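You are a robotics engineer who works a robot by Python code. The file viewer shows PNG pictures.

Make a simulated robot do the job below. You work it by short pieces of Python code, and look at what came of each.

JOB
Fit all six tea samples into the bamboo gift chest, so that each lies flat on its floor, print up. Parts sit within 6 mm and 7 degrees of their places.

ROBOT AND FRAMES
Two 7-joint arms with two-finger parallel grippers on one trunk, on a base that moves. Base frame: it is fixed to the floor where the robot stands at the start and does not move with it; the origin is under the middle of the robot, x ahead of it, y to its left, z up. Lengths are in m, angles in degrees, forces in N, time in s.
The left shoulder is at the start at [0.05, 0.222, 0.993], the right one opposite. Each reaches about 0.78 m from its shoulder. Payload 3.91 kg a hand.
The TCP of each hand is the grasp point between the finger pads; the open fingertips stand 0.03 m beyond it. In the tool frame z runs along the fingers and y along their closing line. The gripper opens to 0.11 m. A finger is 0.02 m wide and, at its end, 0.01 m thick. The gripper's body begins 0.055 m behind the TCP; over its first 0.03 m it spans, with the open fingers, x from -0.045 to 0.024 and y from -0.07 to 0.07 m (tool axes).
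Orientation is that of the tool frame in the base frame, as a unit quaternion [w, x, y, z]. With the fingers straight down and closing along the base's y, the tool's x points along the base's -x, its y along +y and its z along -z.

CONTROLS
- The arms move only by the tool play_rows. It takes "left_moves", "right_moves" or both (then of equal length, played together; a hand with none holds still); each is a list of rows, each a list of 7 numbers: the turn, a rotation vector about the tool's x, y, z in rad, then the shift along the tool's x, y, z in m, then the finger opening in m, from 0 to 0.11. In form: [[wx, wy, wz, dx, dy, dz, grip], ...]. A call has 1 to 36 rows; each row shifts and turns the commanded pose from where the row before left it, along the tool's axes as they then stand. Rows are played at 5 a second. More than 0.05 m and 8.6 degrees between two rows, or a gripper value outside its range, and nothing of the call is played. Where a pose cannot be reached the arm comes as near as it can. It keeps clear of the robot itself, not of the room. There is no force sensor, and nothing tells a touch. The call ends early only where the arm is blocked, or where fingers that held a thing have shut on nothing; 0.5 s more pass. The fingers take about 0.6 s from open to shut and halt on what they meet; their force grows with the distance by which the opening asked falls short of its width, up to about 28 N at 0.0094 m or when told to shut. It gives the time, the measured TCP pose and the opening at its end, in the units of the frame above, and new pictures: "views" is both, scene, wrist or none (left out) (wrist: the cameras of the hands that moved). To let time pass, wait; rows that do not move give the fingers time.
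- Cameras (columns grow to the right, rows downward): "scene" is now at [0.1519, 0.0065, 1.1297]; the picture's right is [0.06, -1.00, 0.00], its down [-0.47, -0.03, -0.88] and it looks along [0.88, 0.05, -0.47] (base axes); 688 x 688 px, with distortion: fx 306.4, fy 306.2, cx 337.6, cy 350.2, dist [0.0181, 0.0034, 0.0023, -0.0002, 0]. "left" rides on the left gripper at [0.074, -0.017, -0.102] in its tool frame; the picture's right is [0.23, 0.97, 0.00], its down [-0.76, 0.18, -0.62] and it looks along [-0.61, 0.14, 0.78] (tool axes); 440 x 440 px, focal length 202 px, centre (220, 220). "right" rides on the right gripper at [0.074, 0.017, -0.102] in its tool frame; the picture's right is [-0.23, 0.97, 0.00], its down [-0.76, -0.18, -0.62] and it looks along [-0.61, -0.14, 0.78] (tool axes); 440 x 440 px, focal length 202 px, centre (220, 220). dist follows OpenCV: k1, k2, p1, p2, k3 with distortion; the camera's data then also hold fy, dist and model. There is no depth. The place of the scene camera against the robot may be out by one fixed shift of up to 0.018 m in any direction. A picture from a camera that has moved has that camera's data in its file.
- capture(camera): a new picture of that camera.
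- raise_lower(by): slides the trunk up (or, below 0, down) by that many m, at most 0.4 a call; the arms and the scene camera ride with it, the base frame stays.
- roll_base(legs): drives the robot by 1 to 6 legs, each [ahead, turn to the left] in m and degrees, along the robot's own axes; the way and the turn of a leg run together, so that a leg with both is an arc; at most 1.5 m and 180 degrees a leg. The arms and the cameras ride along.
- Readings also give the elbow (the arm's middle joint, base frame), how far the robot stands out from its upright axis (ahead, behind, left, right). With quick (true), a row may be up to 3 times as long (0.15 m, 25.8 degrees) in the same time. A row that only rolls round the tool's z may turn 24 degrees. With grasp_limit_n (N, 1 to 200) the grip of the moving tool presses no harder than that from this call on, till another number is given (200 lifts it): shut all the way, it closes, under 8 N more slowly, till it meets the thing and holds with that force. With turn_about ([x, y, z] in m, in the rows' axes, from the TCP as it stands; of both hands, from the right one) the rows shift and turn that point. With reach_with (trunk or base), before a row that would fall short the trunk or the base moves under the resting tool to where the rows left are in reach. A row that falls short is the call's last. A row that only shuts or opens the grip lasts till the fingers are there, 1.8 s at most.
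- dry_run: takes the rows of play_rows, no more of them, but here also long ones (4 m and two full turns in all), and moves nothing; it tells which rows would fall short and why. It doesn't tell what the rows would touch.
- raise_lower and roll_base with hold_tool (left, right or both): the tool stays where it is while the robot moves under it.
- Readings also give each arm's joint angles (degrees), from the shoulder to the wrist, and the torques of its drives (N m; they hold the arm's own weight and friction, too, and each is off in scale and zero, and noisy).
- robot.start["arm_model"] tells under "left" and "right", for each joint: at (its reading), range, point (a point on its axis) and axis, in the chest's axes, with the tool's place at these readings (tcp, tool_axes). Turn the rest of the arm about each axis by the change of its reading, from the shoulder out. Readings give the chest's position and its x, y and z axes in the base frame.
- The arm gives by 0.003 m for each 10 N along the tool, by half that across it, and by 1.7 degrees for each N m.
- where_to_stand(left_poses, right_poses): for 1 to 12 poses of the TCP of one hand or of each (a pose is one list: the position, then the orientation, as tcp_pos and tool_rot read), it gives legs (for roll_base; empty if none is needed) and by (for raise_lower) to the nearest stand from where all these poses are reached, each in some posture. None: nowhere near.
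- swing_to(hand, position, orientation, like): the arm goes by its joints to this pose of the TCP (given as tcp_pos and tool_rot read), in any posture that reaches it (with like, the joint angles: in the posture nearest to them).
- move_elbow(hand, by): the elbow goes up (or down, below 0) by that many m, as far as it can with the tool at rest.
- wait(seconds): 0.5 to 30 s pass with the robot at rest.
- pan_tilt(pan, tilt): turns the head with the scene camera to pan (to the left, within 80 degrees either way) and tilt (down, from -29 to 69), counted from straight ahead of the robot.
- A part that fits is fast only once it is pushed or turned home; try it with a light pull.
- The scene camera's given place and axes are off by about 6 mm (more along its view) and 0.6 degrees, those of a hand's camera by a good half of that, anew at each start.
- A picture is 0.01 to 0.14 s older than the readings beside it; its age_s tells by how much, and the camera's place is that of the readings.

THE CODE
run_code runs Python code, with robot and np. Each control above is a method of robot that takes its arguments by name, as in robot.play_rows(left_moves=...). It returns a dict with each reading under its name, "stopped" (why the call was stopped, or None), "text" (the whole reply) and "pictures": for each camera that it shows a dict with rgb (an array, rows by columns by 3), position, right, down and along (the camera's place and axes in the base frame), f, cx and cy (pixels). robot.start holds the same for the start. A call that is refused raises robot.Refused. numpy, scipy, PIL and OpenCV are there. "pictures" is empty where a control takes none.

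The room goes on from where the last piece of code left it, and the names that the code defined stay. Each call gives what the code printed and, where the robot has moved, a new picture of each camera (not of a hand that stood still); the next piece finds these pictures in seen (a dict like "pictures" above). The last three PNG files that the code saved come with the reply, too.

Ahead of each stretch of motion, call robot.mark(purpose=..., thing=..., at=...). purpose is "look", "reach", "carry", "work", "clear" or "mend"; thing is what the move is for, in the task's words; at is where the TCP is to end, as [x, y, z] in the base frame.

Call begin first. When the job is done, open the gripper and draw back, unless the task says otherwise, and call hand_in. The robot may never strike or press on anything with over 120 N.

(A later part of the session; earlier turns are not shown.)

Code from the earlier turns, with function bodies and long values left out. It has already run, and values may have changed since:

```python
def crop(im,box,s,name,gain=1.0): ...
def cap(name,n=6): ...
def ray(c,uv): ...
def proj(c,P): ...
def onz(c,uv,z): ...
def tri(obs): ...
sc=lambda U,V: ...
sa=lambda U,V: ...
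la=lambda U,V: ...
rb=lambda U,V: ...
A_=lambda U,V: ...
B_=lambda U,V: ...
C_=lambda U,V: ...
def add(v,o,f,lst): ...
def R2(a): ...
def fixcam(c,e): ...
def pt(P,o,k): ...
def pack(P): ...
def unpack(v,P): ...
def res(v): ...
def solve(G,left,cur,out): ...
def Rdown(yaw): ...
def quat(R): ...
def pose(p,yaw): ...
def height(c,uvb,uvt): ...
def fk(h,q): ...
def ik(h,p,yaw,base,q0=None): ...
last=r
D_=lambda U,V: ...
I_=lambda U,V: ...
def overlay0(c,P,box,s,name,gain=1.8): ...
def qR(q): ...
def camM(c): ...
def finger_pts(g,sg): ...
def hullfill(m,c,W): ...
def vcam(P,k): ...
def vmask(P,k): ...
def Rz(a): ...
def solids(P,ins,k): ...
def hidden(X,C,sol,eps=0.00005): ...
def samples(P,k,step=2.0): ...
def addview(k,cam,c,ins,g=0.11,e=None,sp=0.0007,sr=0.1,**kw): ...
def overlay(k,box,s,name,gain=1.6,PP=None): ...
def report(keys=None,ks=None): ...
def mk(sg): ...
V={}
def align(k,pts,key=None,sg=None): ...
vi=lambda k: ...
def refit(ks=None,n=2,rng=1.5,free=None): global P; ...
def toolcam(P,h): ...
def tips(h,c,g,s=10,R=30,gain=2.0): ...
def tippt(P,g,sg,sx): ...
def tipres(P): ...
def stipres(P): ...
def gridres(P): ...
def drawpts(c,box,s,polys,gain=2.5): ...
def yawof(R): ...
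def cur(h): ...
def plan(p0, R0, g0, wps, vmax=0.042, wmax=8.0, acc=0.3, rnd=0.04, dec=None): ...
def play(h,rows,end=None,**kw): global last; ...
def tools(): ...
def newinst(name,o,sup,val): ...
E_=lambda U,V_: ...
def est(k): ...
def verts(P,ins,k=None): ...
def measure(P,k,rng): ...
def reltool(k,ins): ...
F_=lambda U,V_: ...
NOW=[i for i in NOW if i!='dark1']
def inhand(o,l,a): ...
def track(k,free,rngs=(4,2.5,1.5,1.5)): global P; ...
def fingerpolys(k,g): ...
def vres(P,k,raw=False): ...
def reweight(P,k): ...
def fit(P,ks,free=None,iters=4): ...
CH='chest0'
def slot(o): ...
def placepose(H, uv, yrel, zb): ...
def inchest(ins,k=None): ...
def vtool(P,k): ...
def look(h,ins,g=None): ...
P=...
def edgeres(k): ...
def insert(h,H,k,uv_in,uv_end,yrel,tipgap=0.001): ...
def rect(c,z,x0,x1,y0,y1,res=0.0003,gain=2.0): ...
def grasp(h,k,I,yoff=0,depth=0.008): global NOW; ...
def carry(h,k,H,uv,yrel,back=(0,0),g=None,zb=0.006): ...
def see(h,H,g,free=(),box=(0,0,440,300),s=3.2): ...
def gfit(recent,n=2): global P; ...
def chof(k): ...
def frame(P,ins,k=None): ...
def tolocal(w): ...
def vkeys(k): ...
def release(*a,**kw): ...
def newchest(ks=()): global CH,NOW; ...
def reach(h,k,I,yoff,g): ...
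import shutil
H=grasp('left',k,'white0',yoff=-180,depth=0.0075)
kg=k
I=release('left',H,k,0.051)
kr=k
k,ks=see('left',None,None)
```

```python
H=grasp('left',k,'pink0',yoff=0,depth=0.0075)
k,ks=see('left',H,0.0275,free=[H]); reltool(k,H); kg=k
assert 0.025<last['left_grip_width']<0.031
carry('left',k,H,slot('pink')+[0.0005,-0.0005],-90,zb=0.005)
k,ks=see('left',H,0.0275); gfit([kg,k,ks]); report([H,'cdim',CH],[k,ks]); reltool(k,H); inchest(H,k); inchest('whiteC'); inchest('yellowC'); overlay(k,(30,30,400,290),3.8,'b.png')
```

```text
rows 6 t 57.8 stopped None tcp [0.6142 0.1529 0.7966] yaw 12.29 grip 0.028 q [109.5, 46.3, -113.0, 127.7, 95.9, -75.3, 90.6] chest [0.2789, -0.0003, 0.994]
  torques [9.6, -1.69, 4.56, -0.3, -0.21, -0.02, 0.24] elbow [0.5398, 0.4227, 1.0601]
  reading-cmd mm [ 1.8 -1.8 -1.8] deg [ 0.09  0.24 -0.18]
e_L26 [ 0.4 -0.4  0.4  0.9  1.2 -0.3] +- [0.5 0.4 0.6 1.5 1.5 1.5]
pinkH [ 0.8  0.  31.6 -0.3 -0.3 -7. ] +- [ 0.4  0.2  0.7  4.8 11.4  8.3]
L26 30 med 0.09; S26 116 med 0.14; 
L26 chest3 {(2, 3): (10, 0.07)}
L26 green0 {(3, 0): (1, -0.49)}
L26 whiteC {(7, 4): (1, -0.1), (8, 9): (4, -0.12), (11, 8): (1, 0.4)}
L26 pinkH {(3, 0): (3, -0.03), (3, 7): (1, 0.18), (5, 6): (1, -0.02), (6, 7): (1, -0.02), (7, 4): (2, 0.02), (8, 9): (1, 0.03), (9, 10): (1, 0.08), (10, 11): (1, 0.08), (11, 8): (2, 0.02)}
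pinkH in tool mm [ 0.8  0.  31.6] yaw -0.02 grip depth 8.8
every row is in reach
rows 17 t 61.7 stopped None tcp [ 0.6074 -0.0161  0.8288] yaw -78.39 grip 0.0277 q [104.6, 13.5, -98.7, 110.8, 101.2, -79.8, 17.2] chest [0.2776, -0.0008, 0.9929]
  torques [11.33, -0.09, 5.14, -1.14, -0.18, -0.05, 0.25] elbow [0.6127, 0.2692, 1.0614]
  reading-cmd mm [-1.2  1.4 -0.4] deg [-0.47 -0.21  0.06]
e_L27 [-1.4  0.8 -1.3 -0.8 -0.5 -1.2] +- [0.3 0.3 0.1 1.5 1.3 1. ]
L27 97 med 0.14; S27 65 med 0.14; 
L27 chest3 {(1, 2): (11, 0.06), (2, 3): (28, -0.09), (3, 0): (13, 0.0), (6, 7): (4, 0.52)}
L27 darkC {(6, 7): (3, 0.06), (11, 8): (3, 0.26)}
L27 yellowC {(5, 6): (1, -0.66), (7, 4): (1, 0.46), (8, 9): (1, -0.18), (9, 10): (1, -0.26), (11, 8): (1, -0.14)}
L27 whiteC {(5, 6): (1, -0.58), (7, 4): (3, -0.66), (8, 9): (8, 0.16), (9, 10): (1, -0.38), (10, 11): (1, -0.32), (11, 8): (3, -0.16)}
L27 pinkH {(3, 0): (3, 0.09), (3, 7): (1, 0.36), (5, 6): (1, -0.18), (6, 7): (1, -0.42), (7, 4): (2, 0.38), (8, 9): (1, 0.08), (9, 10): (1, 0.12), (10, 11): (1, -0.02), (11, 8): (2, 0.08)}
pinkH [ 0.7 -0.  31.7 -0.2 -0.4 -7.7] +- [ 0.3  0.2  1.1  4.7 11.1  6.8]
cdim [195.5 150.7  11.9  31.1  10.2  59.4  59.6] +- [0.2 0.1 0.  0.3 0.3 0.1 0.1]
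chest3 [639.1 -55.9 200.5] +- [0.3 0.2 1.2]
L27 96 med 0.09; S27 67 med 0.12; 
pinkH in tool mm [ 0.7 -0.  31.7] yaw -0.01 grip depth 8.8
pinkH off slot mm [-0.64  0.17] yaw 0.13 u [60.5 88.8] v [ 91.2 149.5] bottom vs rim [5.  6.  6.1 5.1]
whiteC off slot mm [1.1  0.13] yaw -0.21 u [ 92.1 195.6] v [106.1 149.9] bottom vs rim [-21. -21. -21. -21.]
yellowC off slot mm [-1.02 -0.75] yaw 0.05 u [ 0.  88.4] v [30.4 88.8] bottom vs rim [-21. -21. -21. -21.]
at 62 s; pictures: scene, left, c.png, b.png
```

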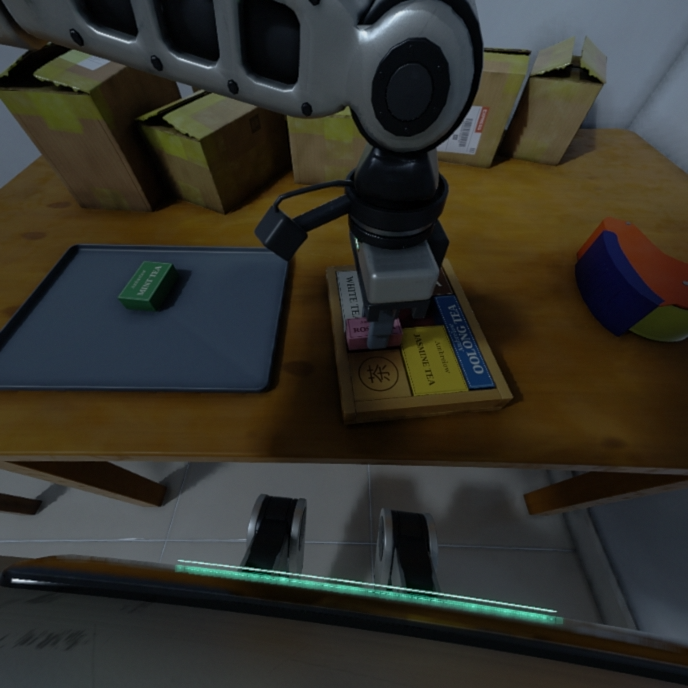

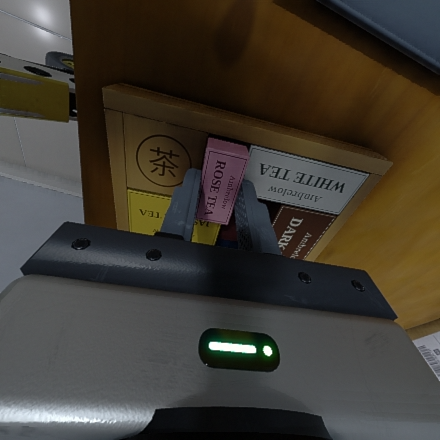

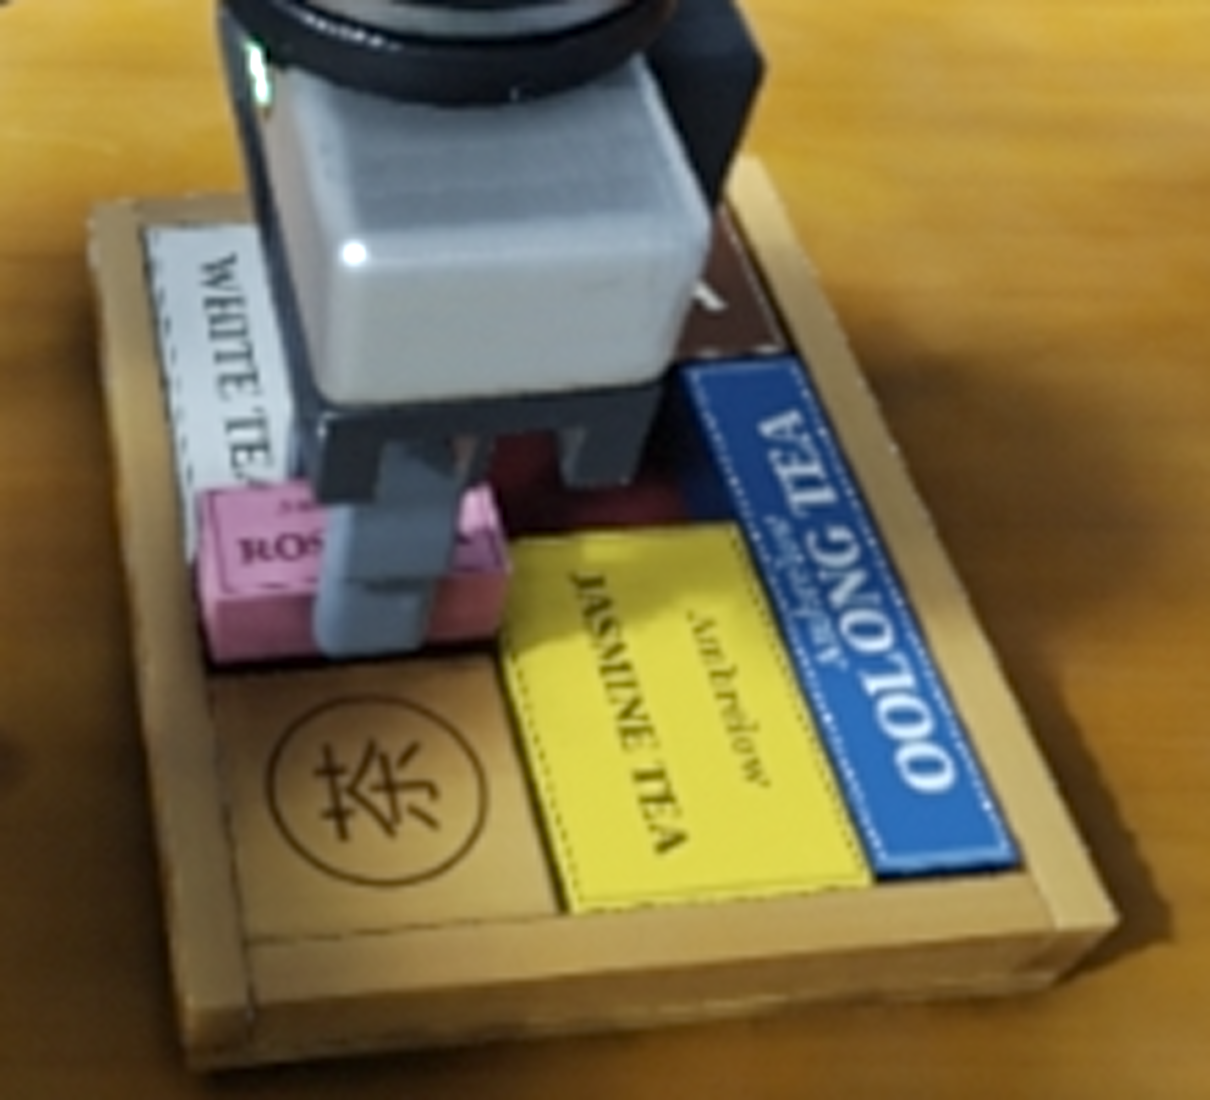

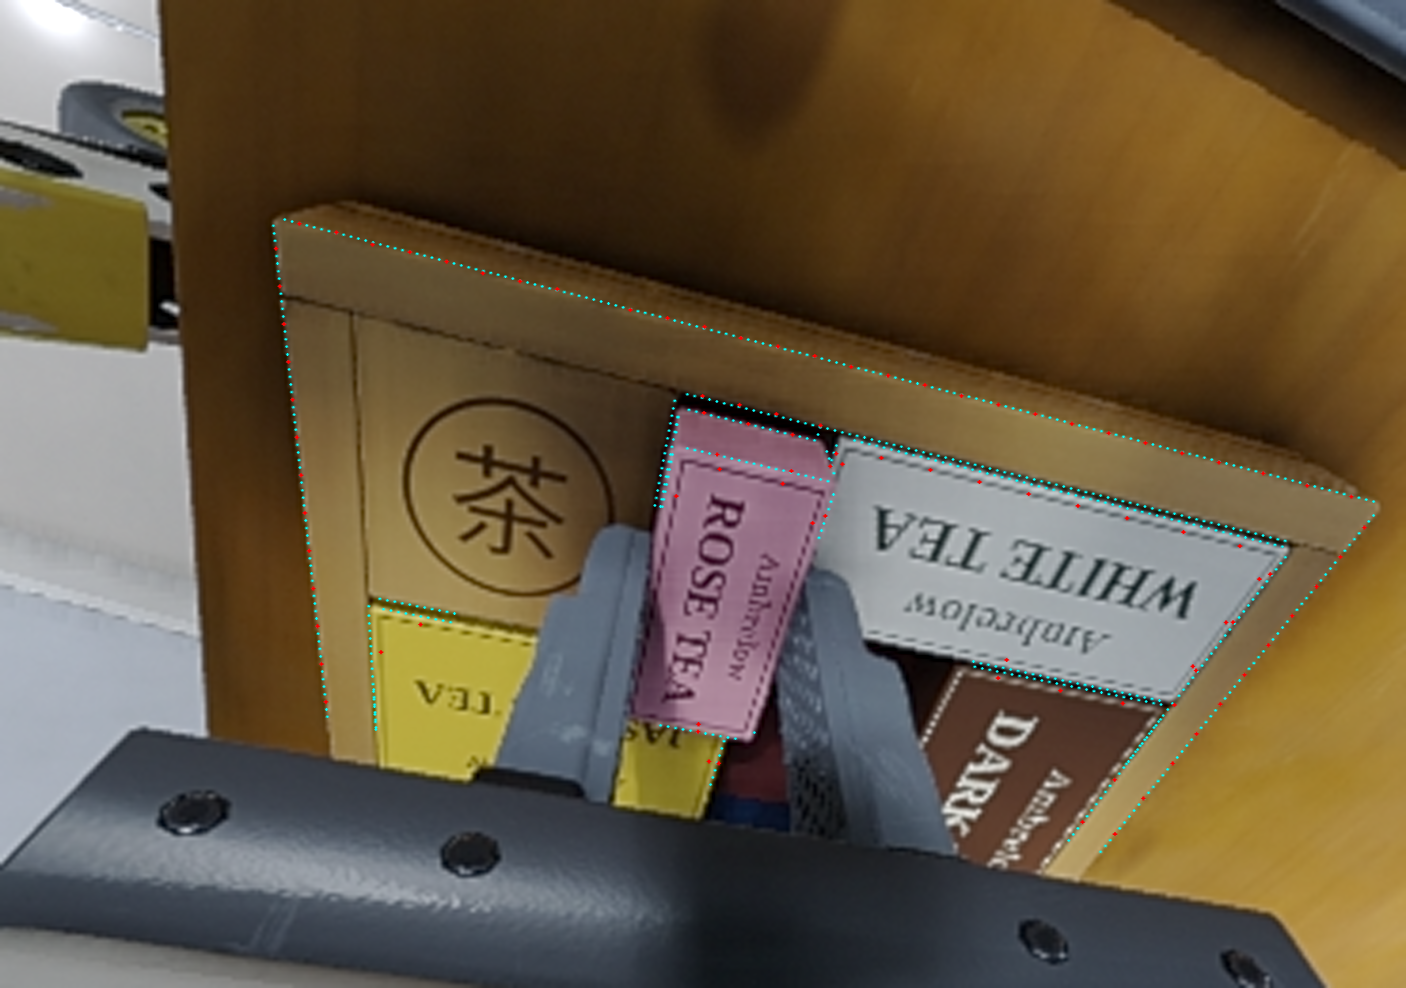

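```python
insert('left',H,k,slot('pink')+[0.0,-0.0005],slot('pink')+[-0.0008,-0.0005],-90,tipgap=0.0009)
k,ks=see('left',H,0.0275,box=(30,30,400,290),s=3.8); inchest(H,k)
```

```text
rows 5 t 62.9 stopped None tcp [ 0.6081 -0.0173  0.8122] yaw -78.39 grip 0.0277 q [102.8, 13.1, -100.3, 110.8, 98.9, -78.4, 17.8] chest [0.2776, -0.0008, 0.9929]
  torques [11.13, -0.63, 5.16, -0.82, -0.14, -0.03, 0.18] elbow [0.6161, 0.2658, 1.0553]
  reading-cmd mm [ 0.7  0.  -0.5] deg [0.05 0.05 0.11]
e_L28 [-0.5 -0.8 -0.1  0.6 -0.4 -1.4] +- [0.3 0.2 0.1 1.5 1.2 0.9]
L28 96 med 0.17; S28 64 med 0.13; 
L28 chest3 {(1, 2): (11, 0.18), (2, 3): (32, -0.16), (3, 0): (13, 0.04), (6, 7): (4, 0.82), (8, 9): (1, 0.21)}
L28 darkC {(6, 7): (1, -0.03), (11, 8): (2, 0.29)}
L28 yellowC {(5, 6): (1, -0.65), (7, 4): (1, 0.13), (8, 9): (1, -0.11), (9, 10): (1, -0.25), (11, 8): (1, -0.17)}
L28 whiteC {(7, 4): (2, -0.58), (8, 9): (9, 0.15), (9, 10): (1, -0.05), (10, 11): (3, -0.29), (11, 8): (3, -0.08)}
L28 pinkH {(3, 7): (1, 0.31), (5, 6): (1, -0.18), (7, 4): (2, 0.38), (8, 9): (1, -0.0), (9, 10): (1, 0.22), (10, 11): (1, -0.14), (11, 8): (2, 0.03)}
pinkH off slot mm [-0.49 -0.78] yaw 0.17 u [60.6 89. ] v [ 90.2 148.6] bottom vs rim [-12.2 -11.2 -11.2 -12.1]
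at 63 s; pictures: scene, left, b.png, c.png
```

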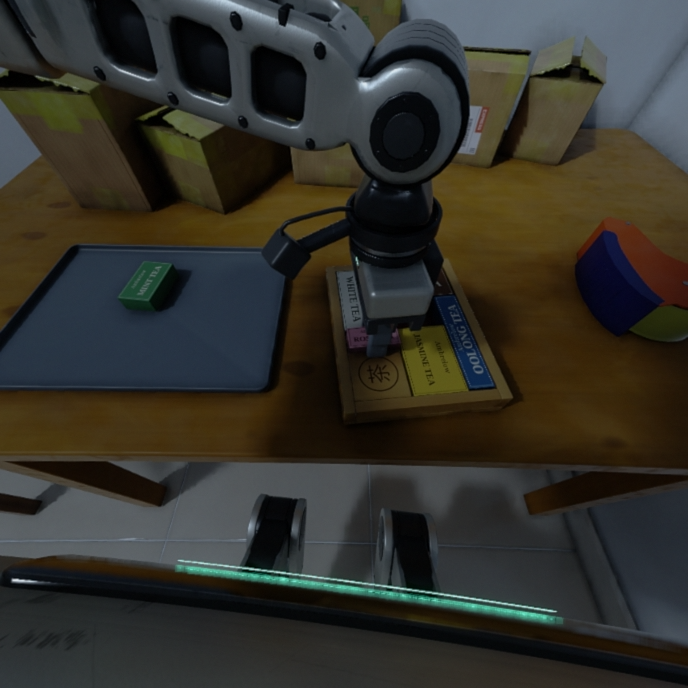

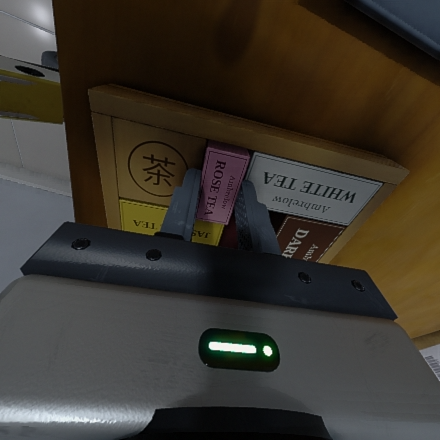

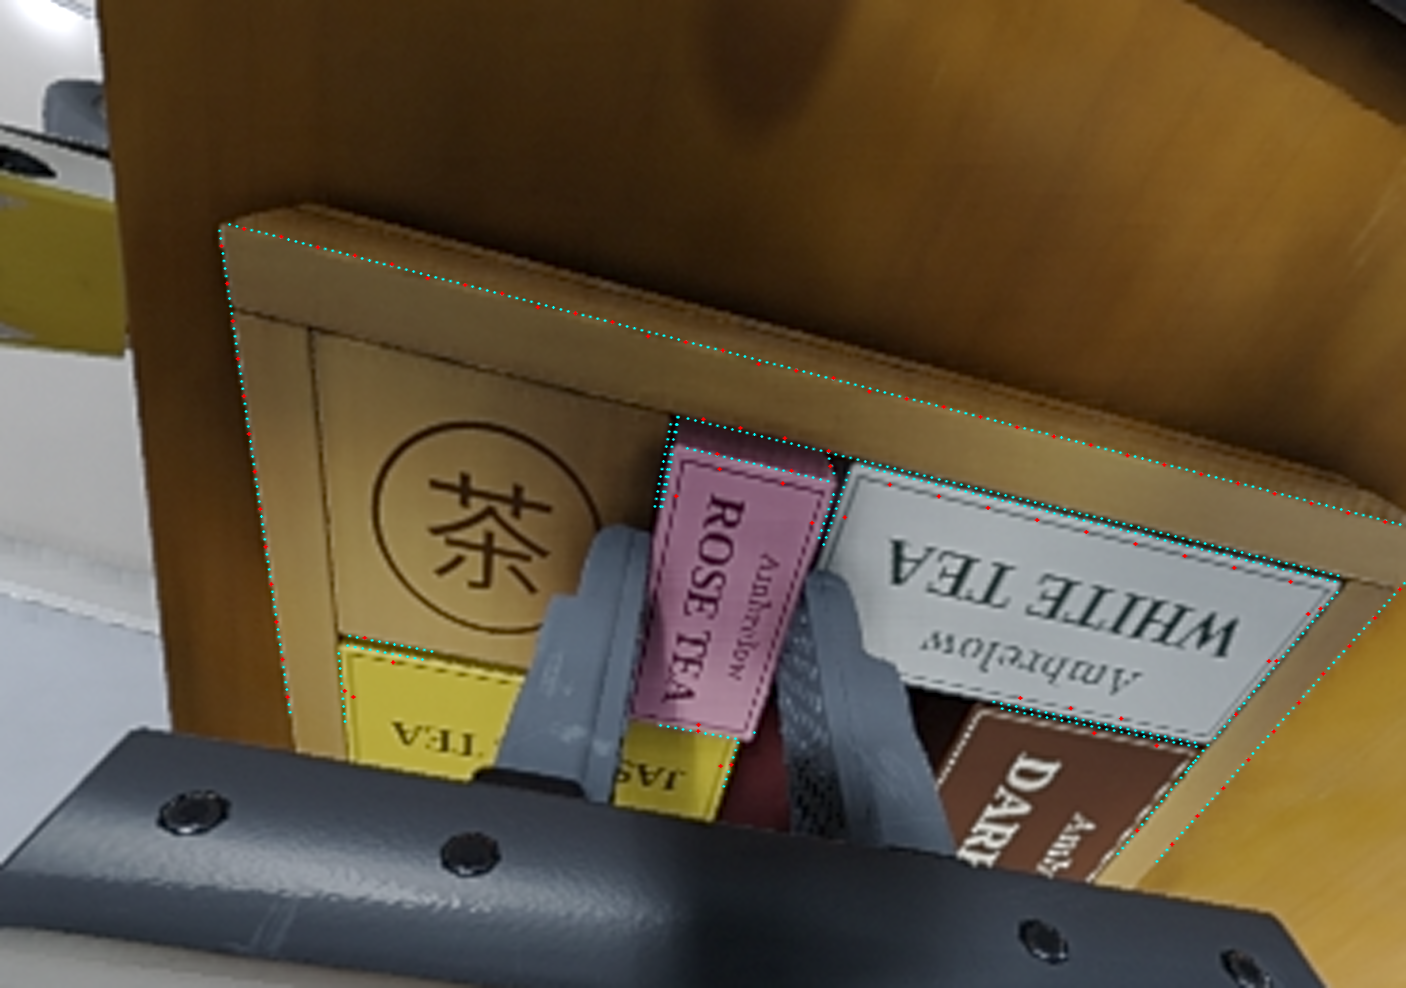

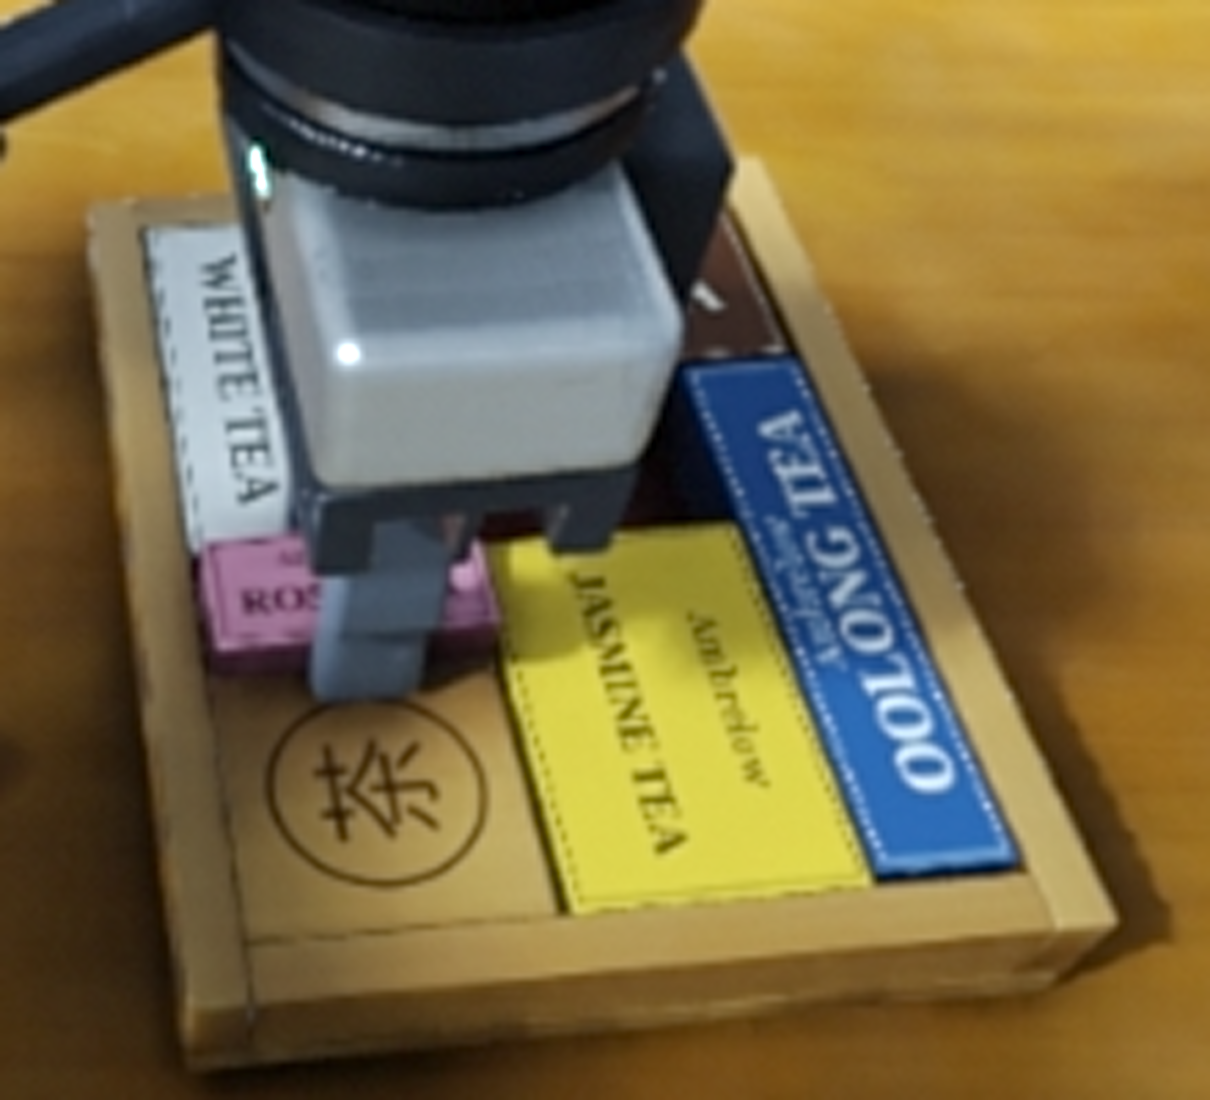

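```python
I=release('left',H,k,0.036)
newchest()
k,ks=see('left',None,None,free=[I],box=(30,30,400,290),s=3.8); inchest(I)
shutil.copy('b.png','a.png')
assert len(V[k]['M'][I][0])>5 and np.median(np.abs(vres(P,k,True)))<0.3
reach('left',k,'green0',0,0.059); kr=k
k,ks=see('left',None,None); gfit([kr,k,ks]); reltool(k,'green0')
for i in NOW:
    if i[-1]=='C': inchest(i)
report([CH,'cdim','grid','d_green'],[k,ks]); overlay(k,(0,0,440,300),3.2,'b.png')
```

```text
rows 1 t 63.5 stopped None tcp [ 0.6076 -0.0193  0.8116] yaw -78.3 grip 0.0356 q [102.9, 12.4, -100.3, 110.2, 99.1, -78.9, 17.8] chest [0.2775, -0.0008, 0.9929]
  torques [11.58, 0.11, 5.13, -0.34, -0.23, 0.0, 0.26] elbow [0.6202, 0.2653, 1.0553]
e_L29 [ 0.6  0.2 -0.6 -0.4 -0.1 -0.1] +- [0.2 0.2 0.1 1.4 1.1 0.8]
pinkC [  -22.8    43.5 -1569.2] +- [0.1 0.1 5.3]
L29 100 med 0.13; S29 57 med 0.14; 
L29 chest4 {(1, 2): (11, 0.14), (2, 3): (32, -0.11), (3, 0): (13, 0.02), (6, 7): (4, 0.33), (8, 9): (1, 0.2)}
L29 darkC {(6, 7): (1, 0.06), (10, 11): (1, 0.02), (11, 8): (1, 0.35)}
L29 yellowC {(4, 5): (1, 0.61), (5, 6): (1, -0.83), (7, 4): (1, 0.08), (8, 9): (2, -0.04), (9, 10): (1, -0.43), (11, 8): (1, -0.22)}
L29 whiteC {(5, 6): (1, 0.11), (7, 4): (3, -0.57), (8, 9): (9, 0.16), (9, 10): (1, 0.01), (10, 11): (2, -0.36), (11, 8): (3, 0.03)}
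L29 pinkC {(6, 7): (2, 0.04), (7, 4): (2, 0.02), (8, 9): (1, -0.08), (9, 10): (1, 0.16), (10, 11): (2, -0.06), (11, 8): (2, -0.03)}
pinkC off slot mm [-0.28 -1.47] yaw 0.09 u [60.8 89.1] v [ 89.7 148. ] bottom vs rim [-21. -21. -21. -21.]
every row is in reach
rows 14 t 66.8 stopped None tcp [0.6861 0.2938 0.8256] yaw -1.26 grip 0.06 q [110.4, 65.0, -110.2, 111.1, 97.4, -85.4, 43.4] chest [0.2775, -0.0008, 0.993]
  torques [9.45, -2.7, 5.34, -0.42, -0.3, 0.01, 0.2] elbow [0.4663, 0.4807, 1.0366]
  reading-cmd mm [ 2.1  1.1 -2.3] deg [-0.11  0.12 -0.06]
e_L30 [-0.4 -0.2 -1.2  0.2 -0.5 -0.1] +- [0.3 0.3 0.4 1.6 1.6 1.6]
L30 36 med 0.12; S30 106 med 0.14; 
L30 green0 {(3, 0): (5, 0.15), (4, 5): (5, -0.18), (5, 6): (3, -0.33), (6, 7): (5, -0.5), (7, 4): (4, -0.08), (8, 9): (5, 0.0), (10, 11): (5, -0.0), (11, 8): (4, -0.1)}
green0 in tool mm [ 0.8 -1.2 60.2] yaw 0.01 grip depth -19.6
darkC off slot mm [1.09 0.45] yaw 0.14 u [137.2 195.6] v [  1.5 105.1] bottom vs rim [-21. -21. -21. -21.]
blueC off slot mm [ 1.31 -0.34] yaw -0.04 u [  2.5 135.8] v [ 0.7 29.4] bottom vs rim [-21. -21. -21. -21.]
yellowC off slot mm [-1.   -0.76] yaw 0.05 u [ 0.1 88.5] v [30.4 88.9] bottom vs rim [-21. -21. -21. -21.]
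whiteC off slot mm [1.05 0.21] yaw -0.15 u [ 92.2 195.5] v [106.3 149.9] bottom vs rim [-21. -21. -21. -21.]
pinkC off slot mm [-0.33 -1.47] yaw 0.08 u [60.8 89.1] v [ 89.7 148.1] bottom vs rim [-21. -21. -21. -21.]
chest4 [638.9 -56.  200.7] +- [0.4 0.4 1.7]
cdim [195.6 150.7  11.9  31.1  10.1  59.4  59.6] +- [0.2 0.1 0.  0.3 0.3 0.1 0.1]
grid [15.   1.6] +- [0.  0.2]
d_green [73.2 43.4] +- [0.1 0.1]
L30 37 med 0.11; S30 103 med 0.11;
at 67 s; pictures: scene, left, a.png, c.png, b.png
```

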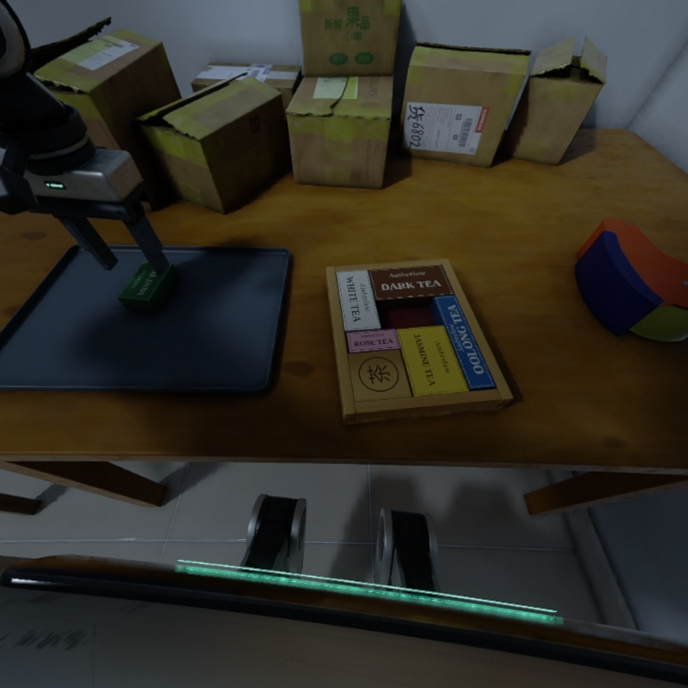

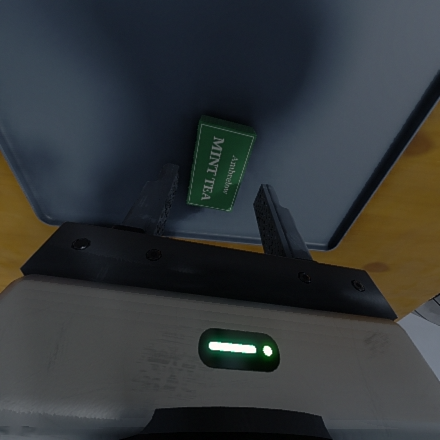

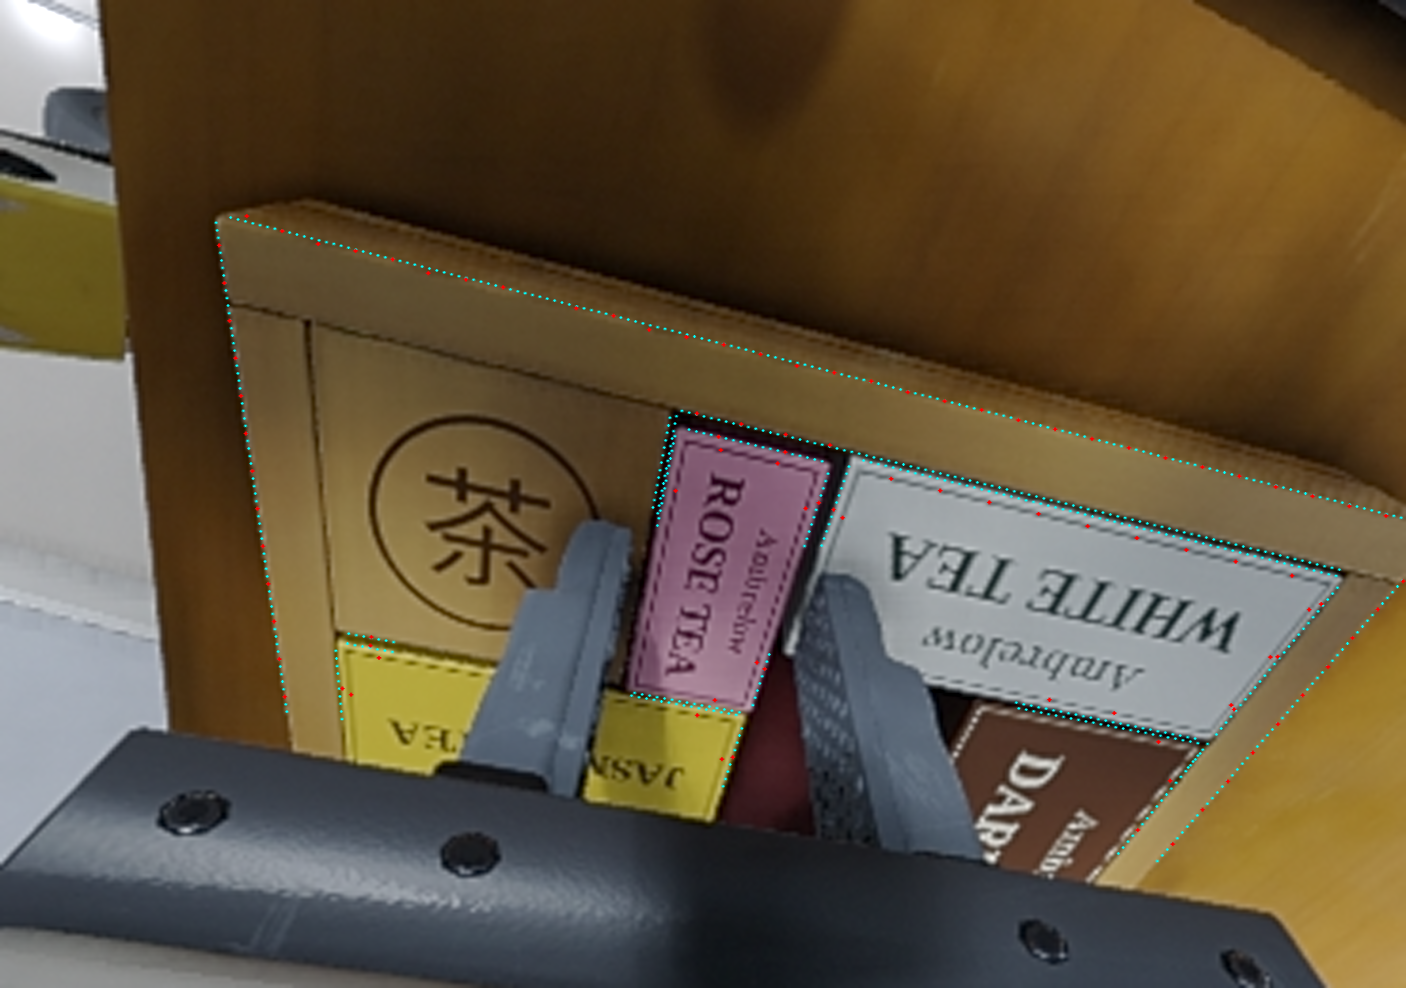

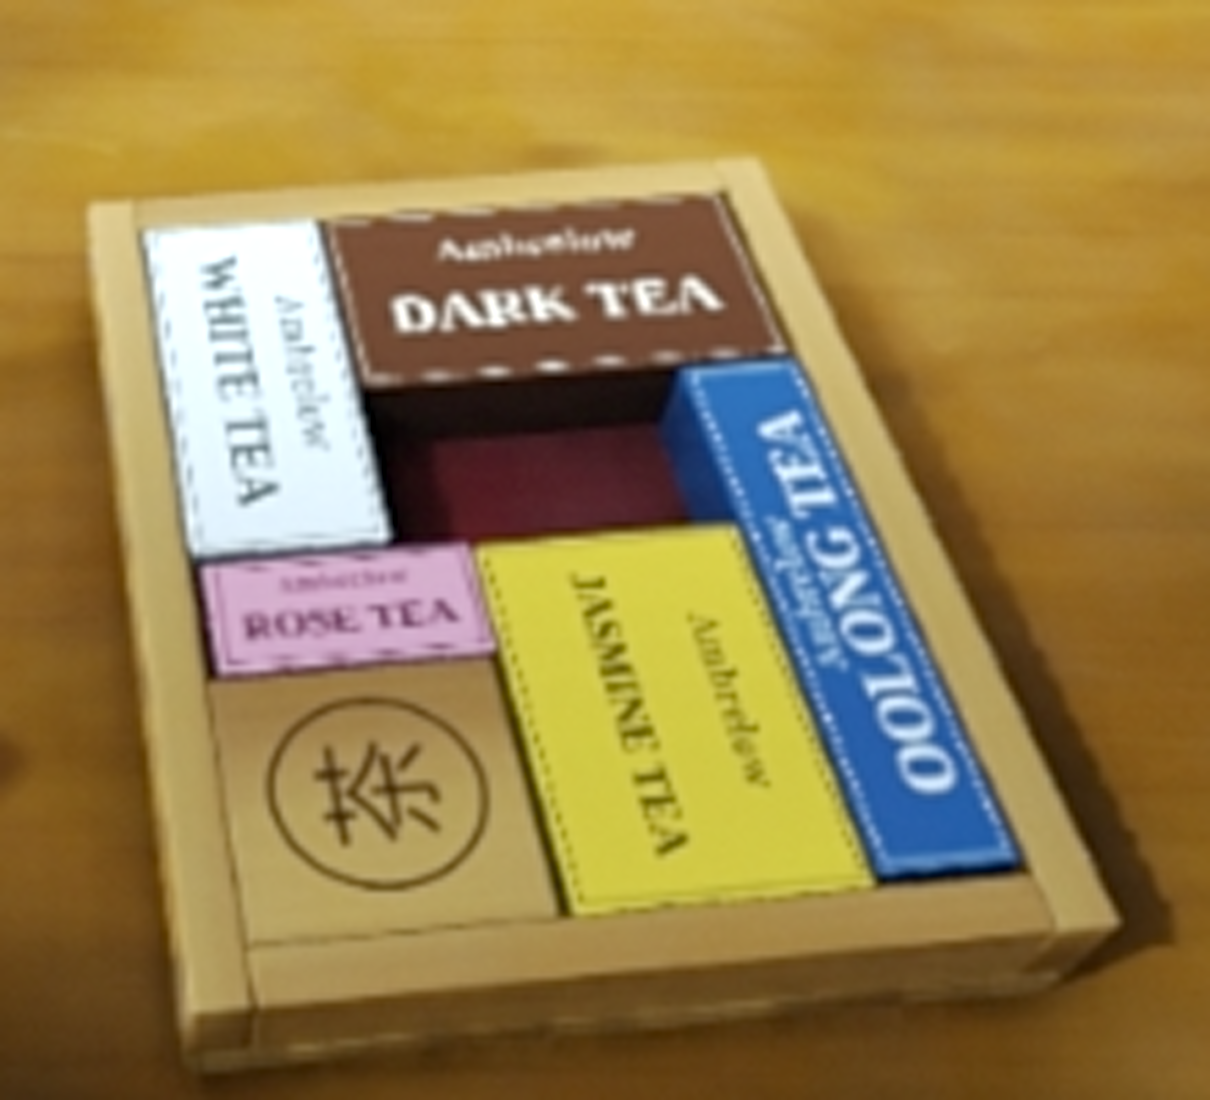

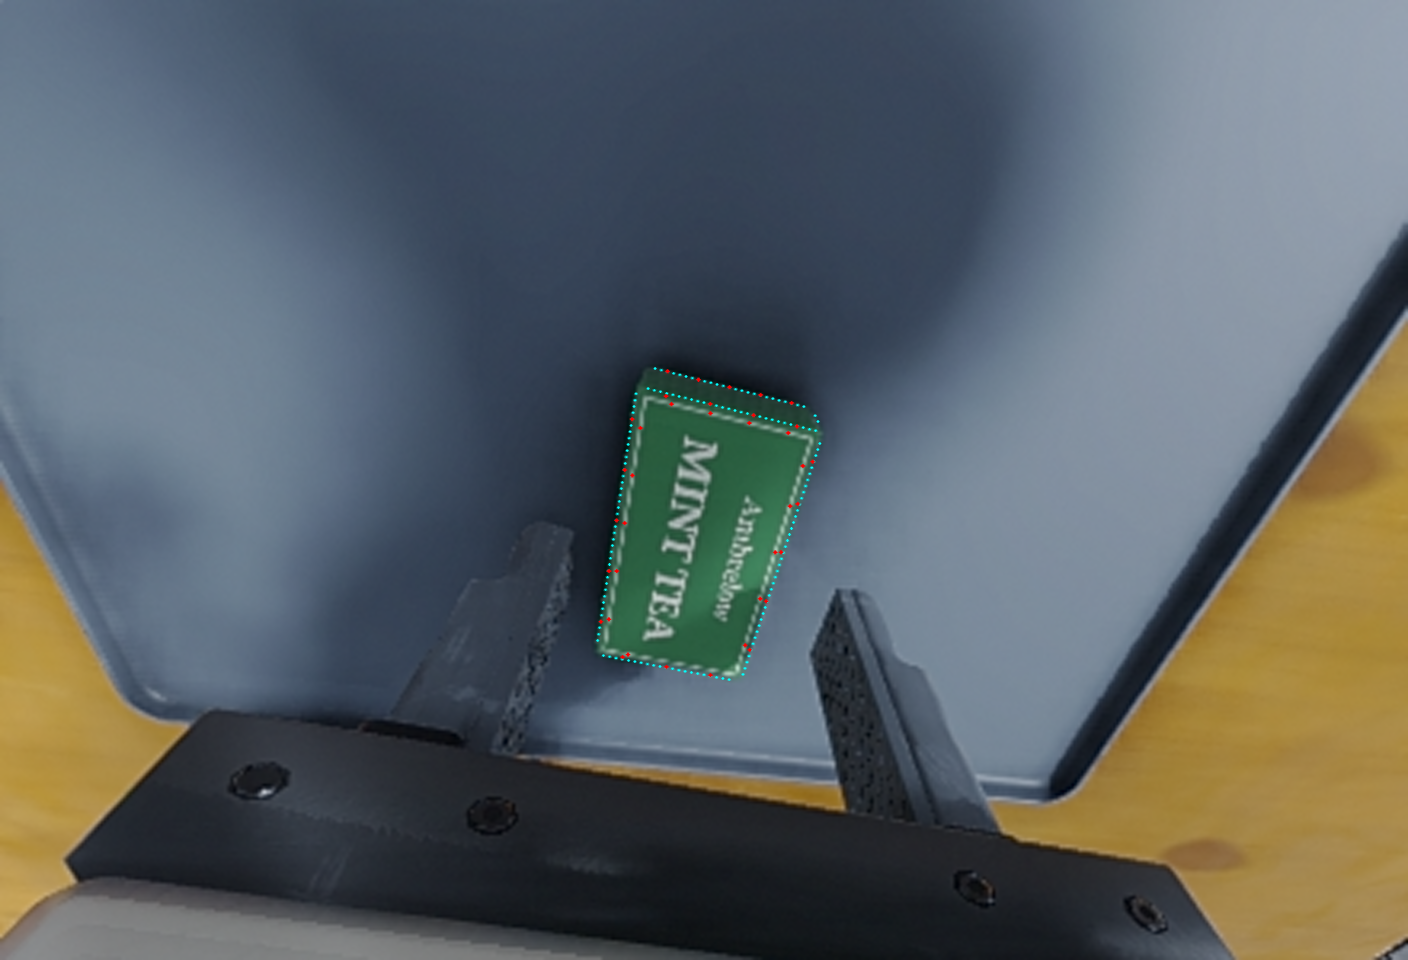

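```python
H=grasp('left',k,'green0',yoff=0,depth=0.0075)
k,ks=see('left',H,0.0425,free=[H]); reltool(k,H); kg=k
assert 0.040<last['left_grip_width']<0.046
carry('left',k,H,slot('green')+[0.0004,0.0],-90,zb=0.005)
k,ks=see('left',H,0.0425); gfit([kg,k,ks]); report([H,'cdim',CH],[k,ks]); reltool(k,H); inchest(H,k)
for i in NOW:
    if i[-1]=='C': inchest(i)
overlay(k,(30,20,400,290),3.8,'b.png')
```

```text
rows 6 t 69.0 stopped None tcp [0.6839 0.2928 0.7986] yaw -1.26 grip 0.0426 q [106.8, 65.1, -111.3, 111.8, 94.5, -81.8, 44.1] chest [0.2776, -0.0008, 0.993]
  torques [9.36, -2.69, 5.27, -0.31, -0.22, -0.04, 0.24] elbow [0.4695, 0.4821, 1.0307]
  reading-cmd mm [-0.1  0.1  0.2] deg [-0.23  0.12 -0.07]
e_L31 [-0.  0. -0. -0.  0.  0.] +- [0.7 0.7 0.7 1.7 1.7 1.7]
greenH [-1.2 -0.1 32.9  1.2  1.8  6.8] +- [0.2 0.2 0.4 3.5 9.9 6. ]
L31 25 med 0.12; S31 100 med 0.13; 
L31 greenH {(0, 4): (1, -0.27), (3, 0): (5, 0.05), (3, 7): (1, 1.61), (4, 5): (1, -0.02), (5, 6): (3, -0.31), (6, 7): (2, -0.48), (7, 4): (2, 0.38), (8, 9): (1, 0.08), (9, 10): (3, 0.19), (10, 11): (2, 0.12), (11, 8): (4, -0.02)}
greenH in tool mm [-1.2 -0.1 32.9] yaw 0.07 grip depth 7.6
every row is in reach
rows 16 t 72.8 stopped None tcp [ 0.6569 -0.0587  0.8311] yaw -78.72 grip 0.0426 q [103.0, 5.1, -98.6, 93.0, 102.8, -82.1, 7.7] chest [0.2776, -0.0008, 0.9934]
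  torques [12.21, 0.49, 5.47, -0.83, -0.2, -0.01, 0.24] elbow [0.6183, 0.2245, 1.0555]
  reading-cmd mm [1.6 0.4 0.7] deg [ 0.07  0.09 -0.14]
e_L32 [ 1.7 -0.2  0.1  0.4 -0.3  0.1] +- [0.2 0.2 0.1 1.2 0.7 0.7]
L32 183 med 0.08; S32 76 med 0.13; 
L32 chest4 {(1, 2): (17, 0.07), (2, 3): (21, -0.01), (3, 0): (21, -0.0), (5, 6): (1, 0.68), (6, 7): (1, 0.81), (7, 8): (1, -0.01), (8, 9): (8, 0.29), (9, 4): (1, 0.29)}
L32 darkC {(10, 11): (4, -0.07)}
L32 blueC {(5, 6): (1, -0.02), (8, 9): (1, 0.34), (9, 10): (1, 0.08), (10, 11): (3, 0.02), (11, 8): (1, 0.04)}
L32 yellowC {(4, 5): (5, 0.22), (8, 9): (8, -0.16), (9, 10): (5, -0.08), (11, 8): (1, -0.06)}
L32 whiteC {(5, 6): (5, 0.07), (6, 7): (4, -0.38), (8, 9): (11, 0.04), (9, 10): (5, 0.07), (10, 11): (9, 0.04), (11, 8): (5, 0.0)}
L32 pinkC {(7, 4): (3, -0.34), (8, 9): (7, -0.15), (9, 10): (2, 0.28), (10, 11): (6, 0.0), (11, 8): (3, -0.1)}
L32 greenH {(0, 4): (1, 0.09), (3, 0): (5, 0.23), (3, 7): (1, 0.39), (5, 6): (2, -0.1), (6, 7): (2, -0.3), (7, 4): (2, 0.74), (8, 9): (1, 0.16), (9, 10): (2, 0.2), (10, 11): (2, 0.1), (11, 8): (4, 0.0)}
greenH [-1.1 -0.1 32.8  1.5  0.7  6.9] +- [0.3 0.2 0.9 2.8 9.1 4.9]
cdim [195.7 150.7  11.9  31.1  10.1  59.5  59.5] +- [0.2 0.1 0.  0.3 0.3 0.1 0.1]
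chest4 [638.5 -56.1 200.8] +- [0.3 0.3 1.3]
L32 185 med 0.08; S32 77 med 0.13; 
greenH in tool mm [-1.1 -0.1 32.8] yaw 0.08 grip depth 7.7
greenH off slot mm [1.8 0.8] yaw -0.16 u [ 92.8 136.4] v [ 32.1 105.4] bottom vs rim [7.  6.5 6.4 7. ]
darkC off slot mm [1.08 0.43] yaw 0.14 u [137.2 195.6] v [  1.5 105.1] bottom vs rim [-21. -21. -21. -21.]
blueC off slot mm [ 1.29 -0.33] yaw -0.05 u [  2.5 135.8] v [ 0.7 29.4] bottom vs rim [-21. -21. -21. -21.]
yellowC off slot mm [-1.01 -0.75] yaw 0.04 u [ 0.2 88.5] v [30.4 88.9] bottom vs rim [-21. -21. -21. -21.]
whiteC off slot mm [1.03 0.2 ] yaw -0.17 u [ 92.2 195.6] v [106.3 149.9] bottom vs rim [-21. -21. -21. -21.]
pinkC off slot mm [-0.33 -1.57] yaw 0.05 u [60.9 89.1] v [ 89.6 148. ] bottom vs rim [-21. -21. -21. -21.]
at 73 s; pictures: scene, left, c.png, b.png
```

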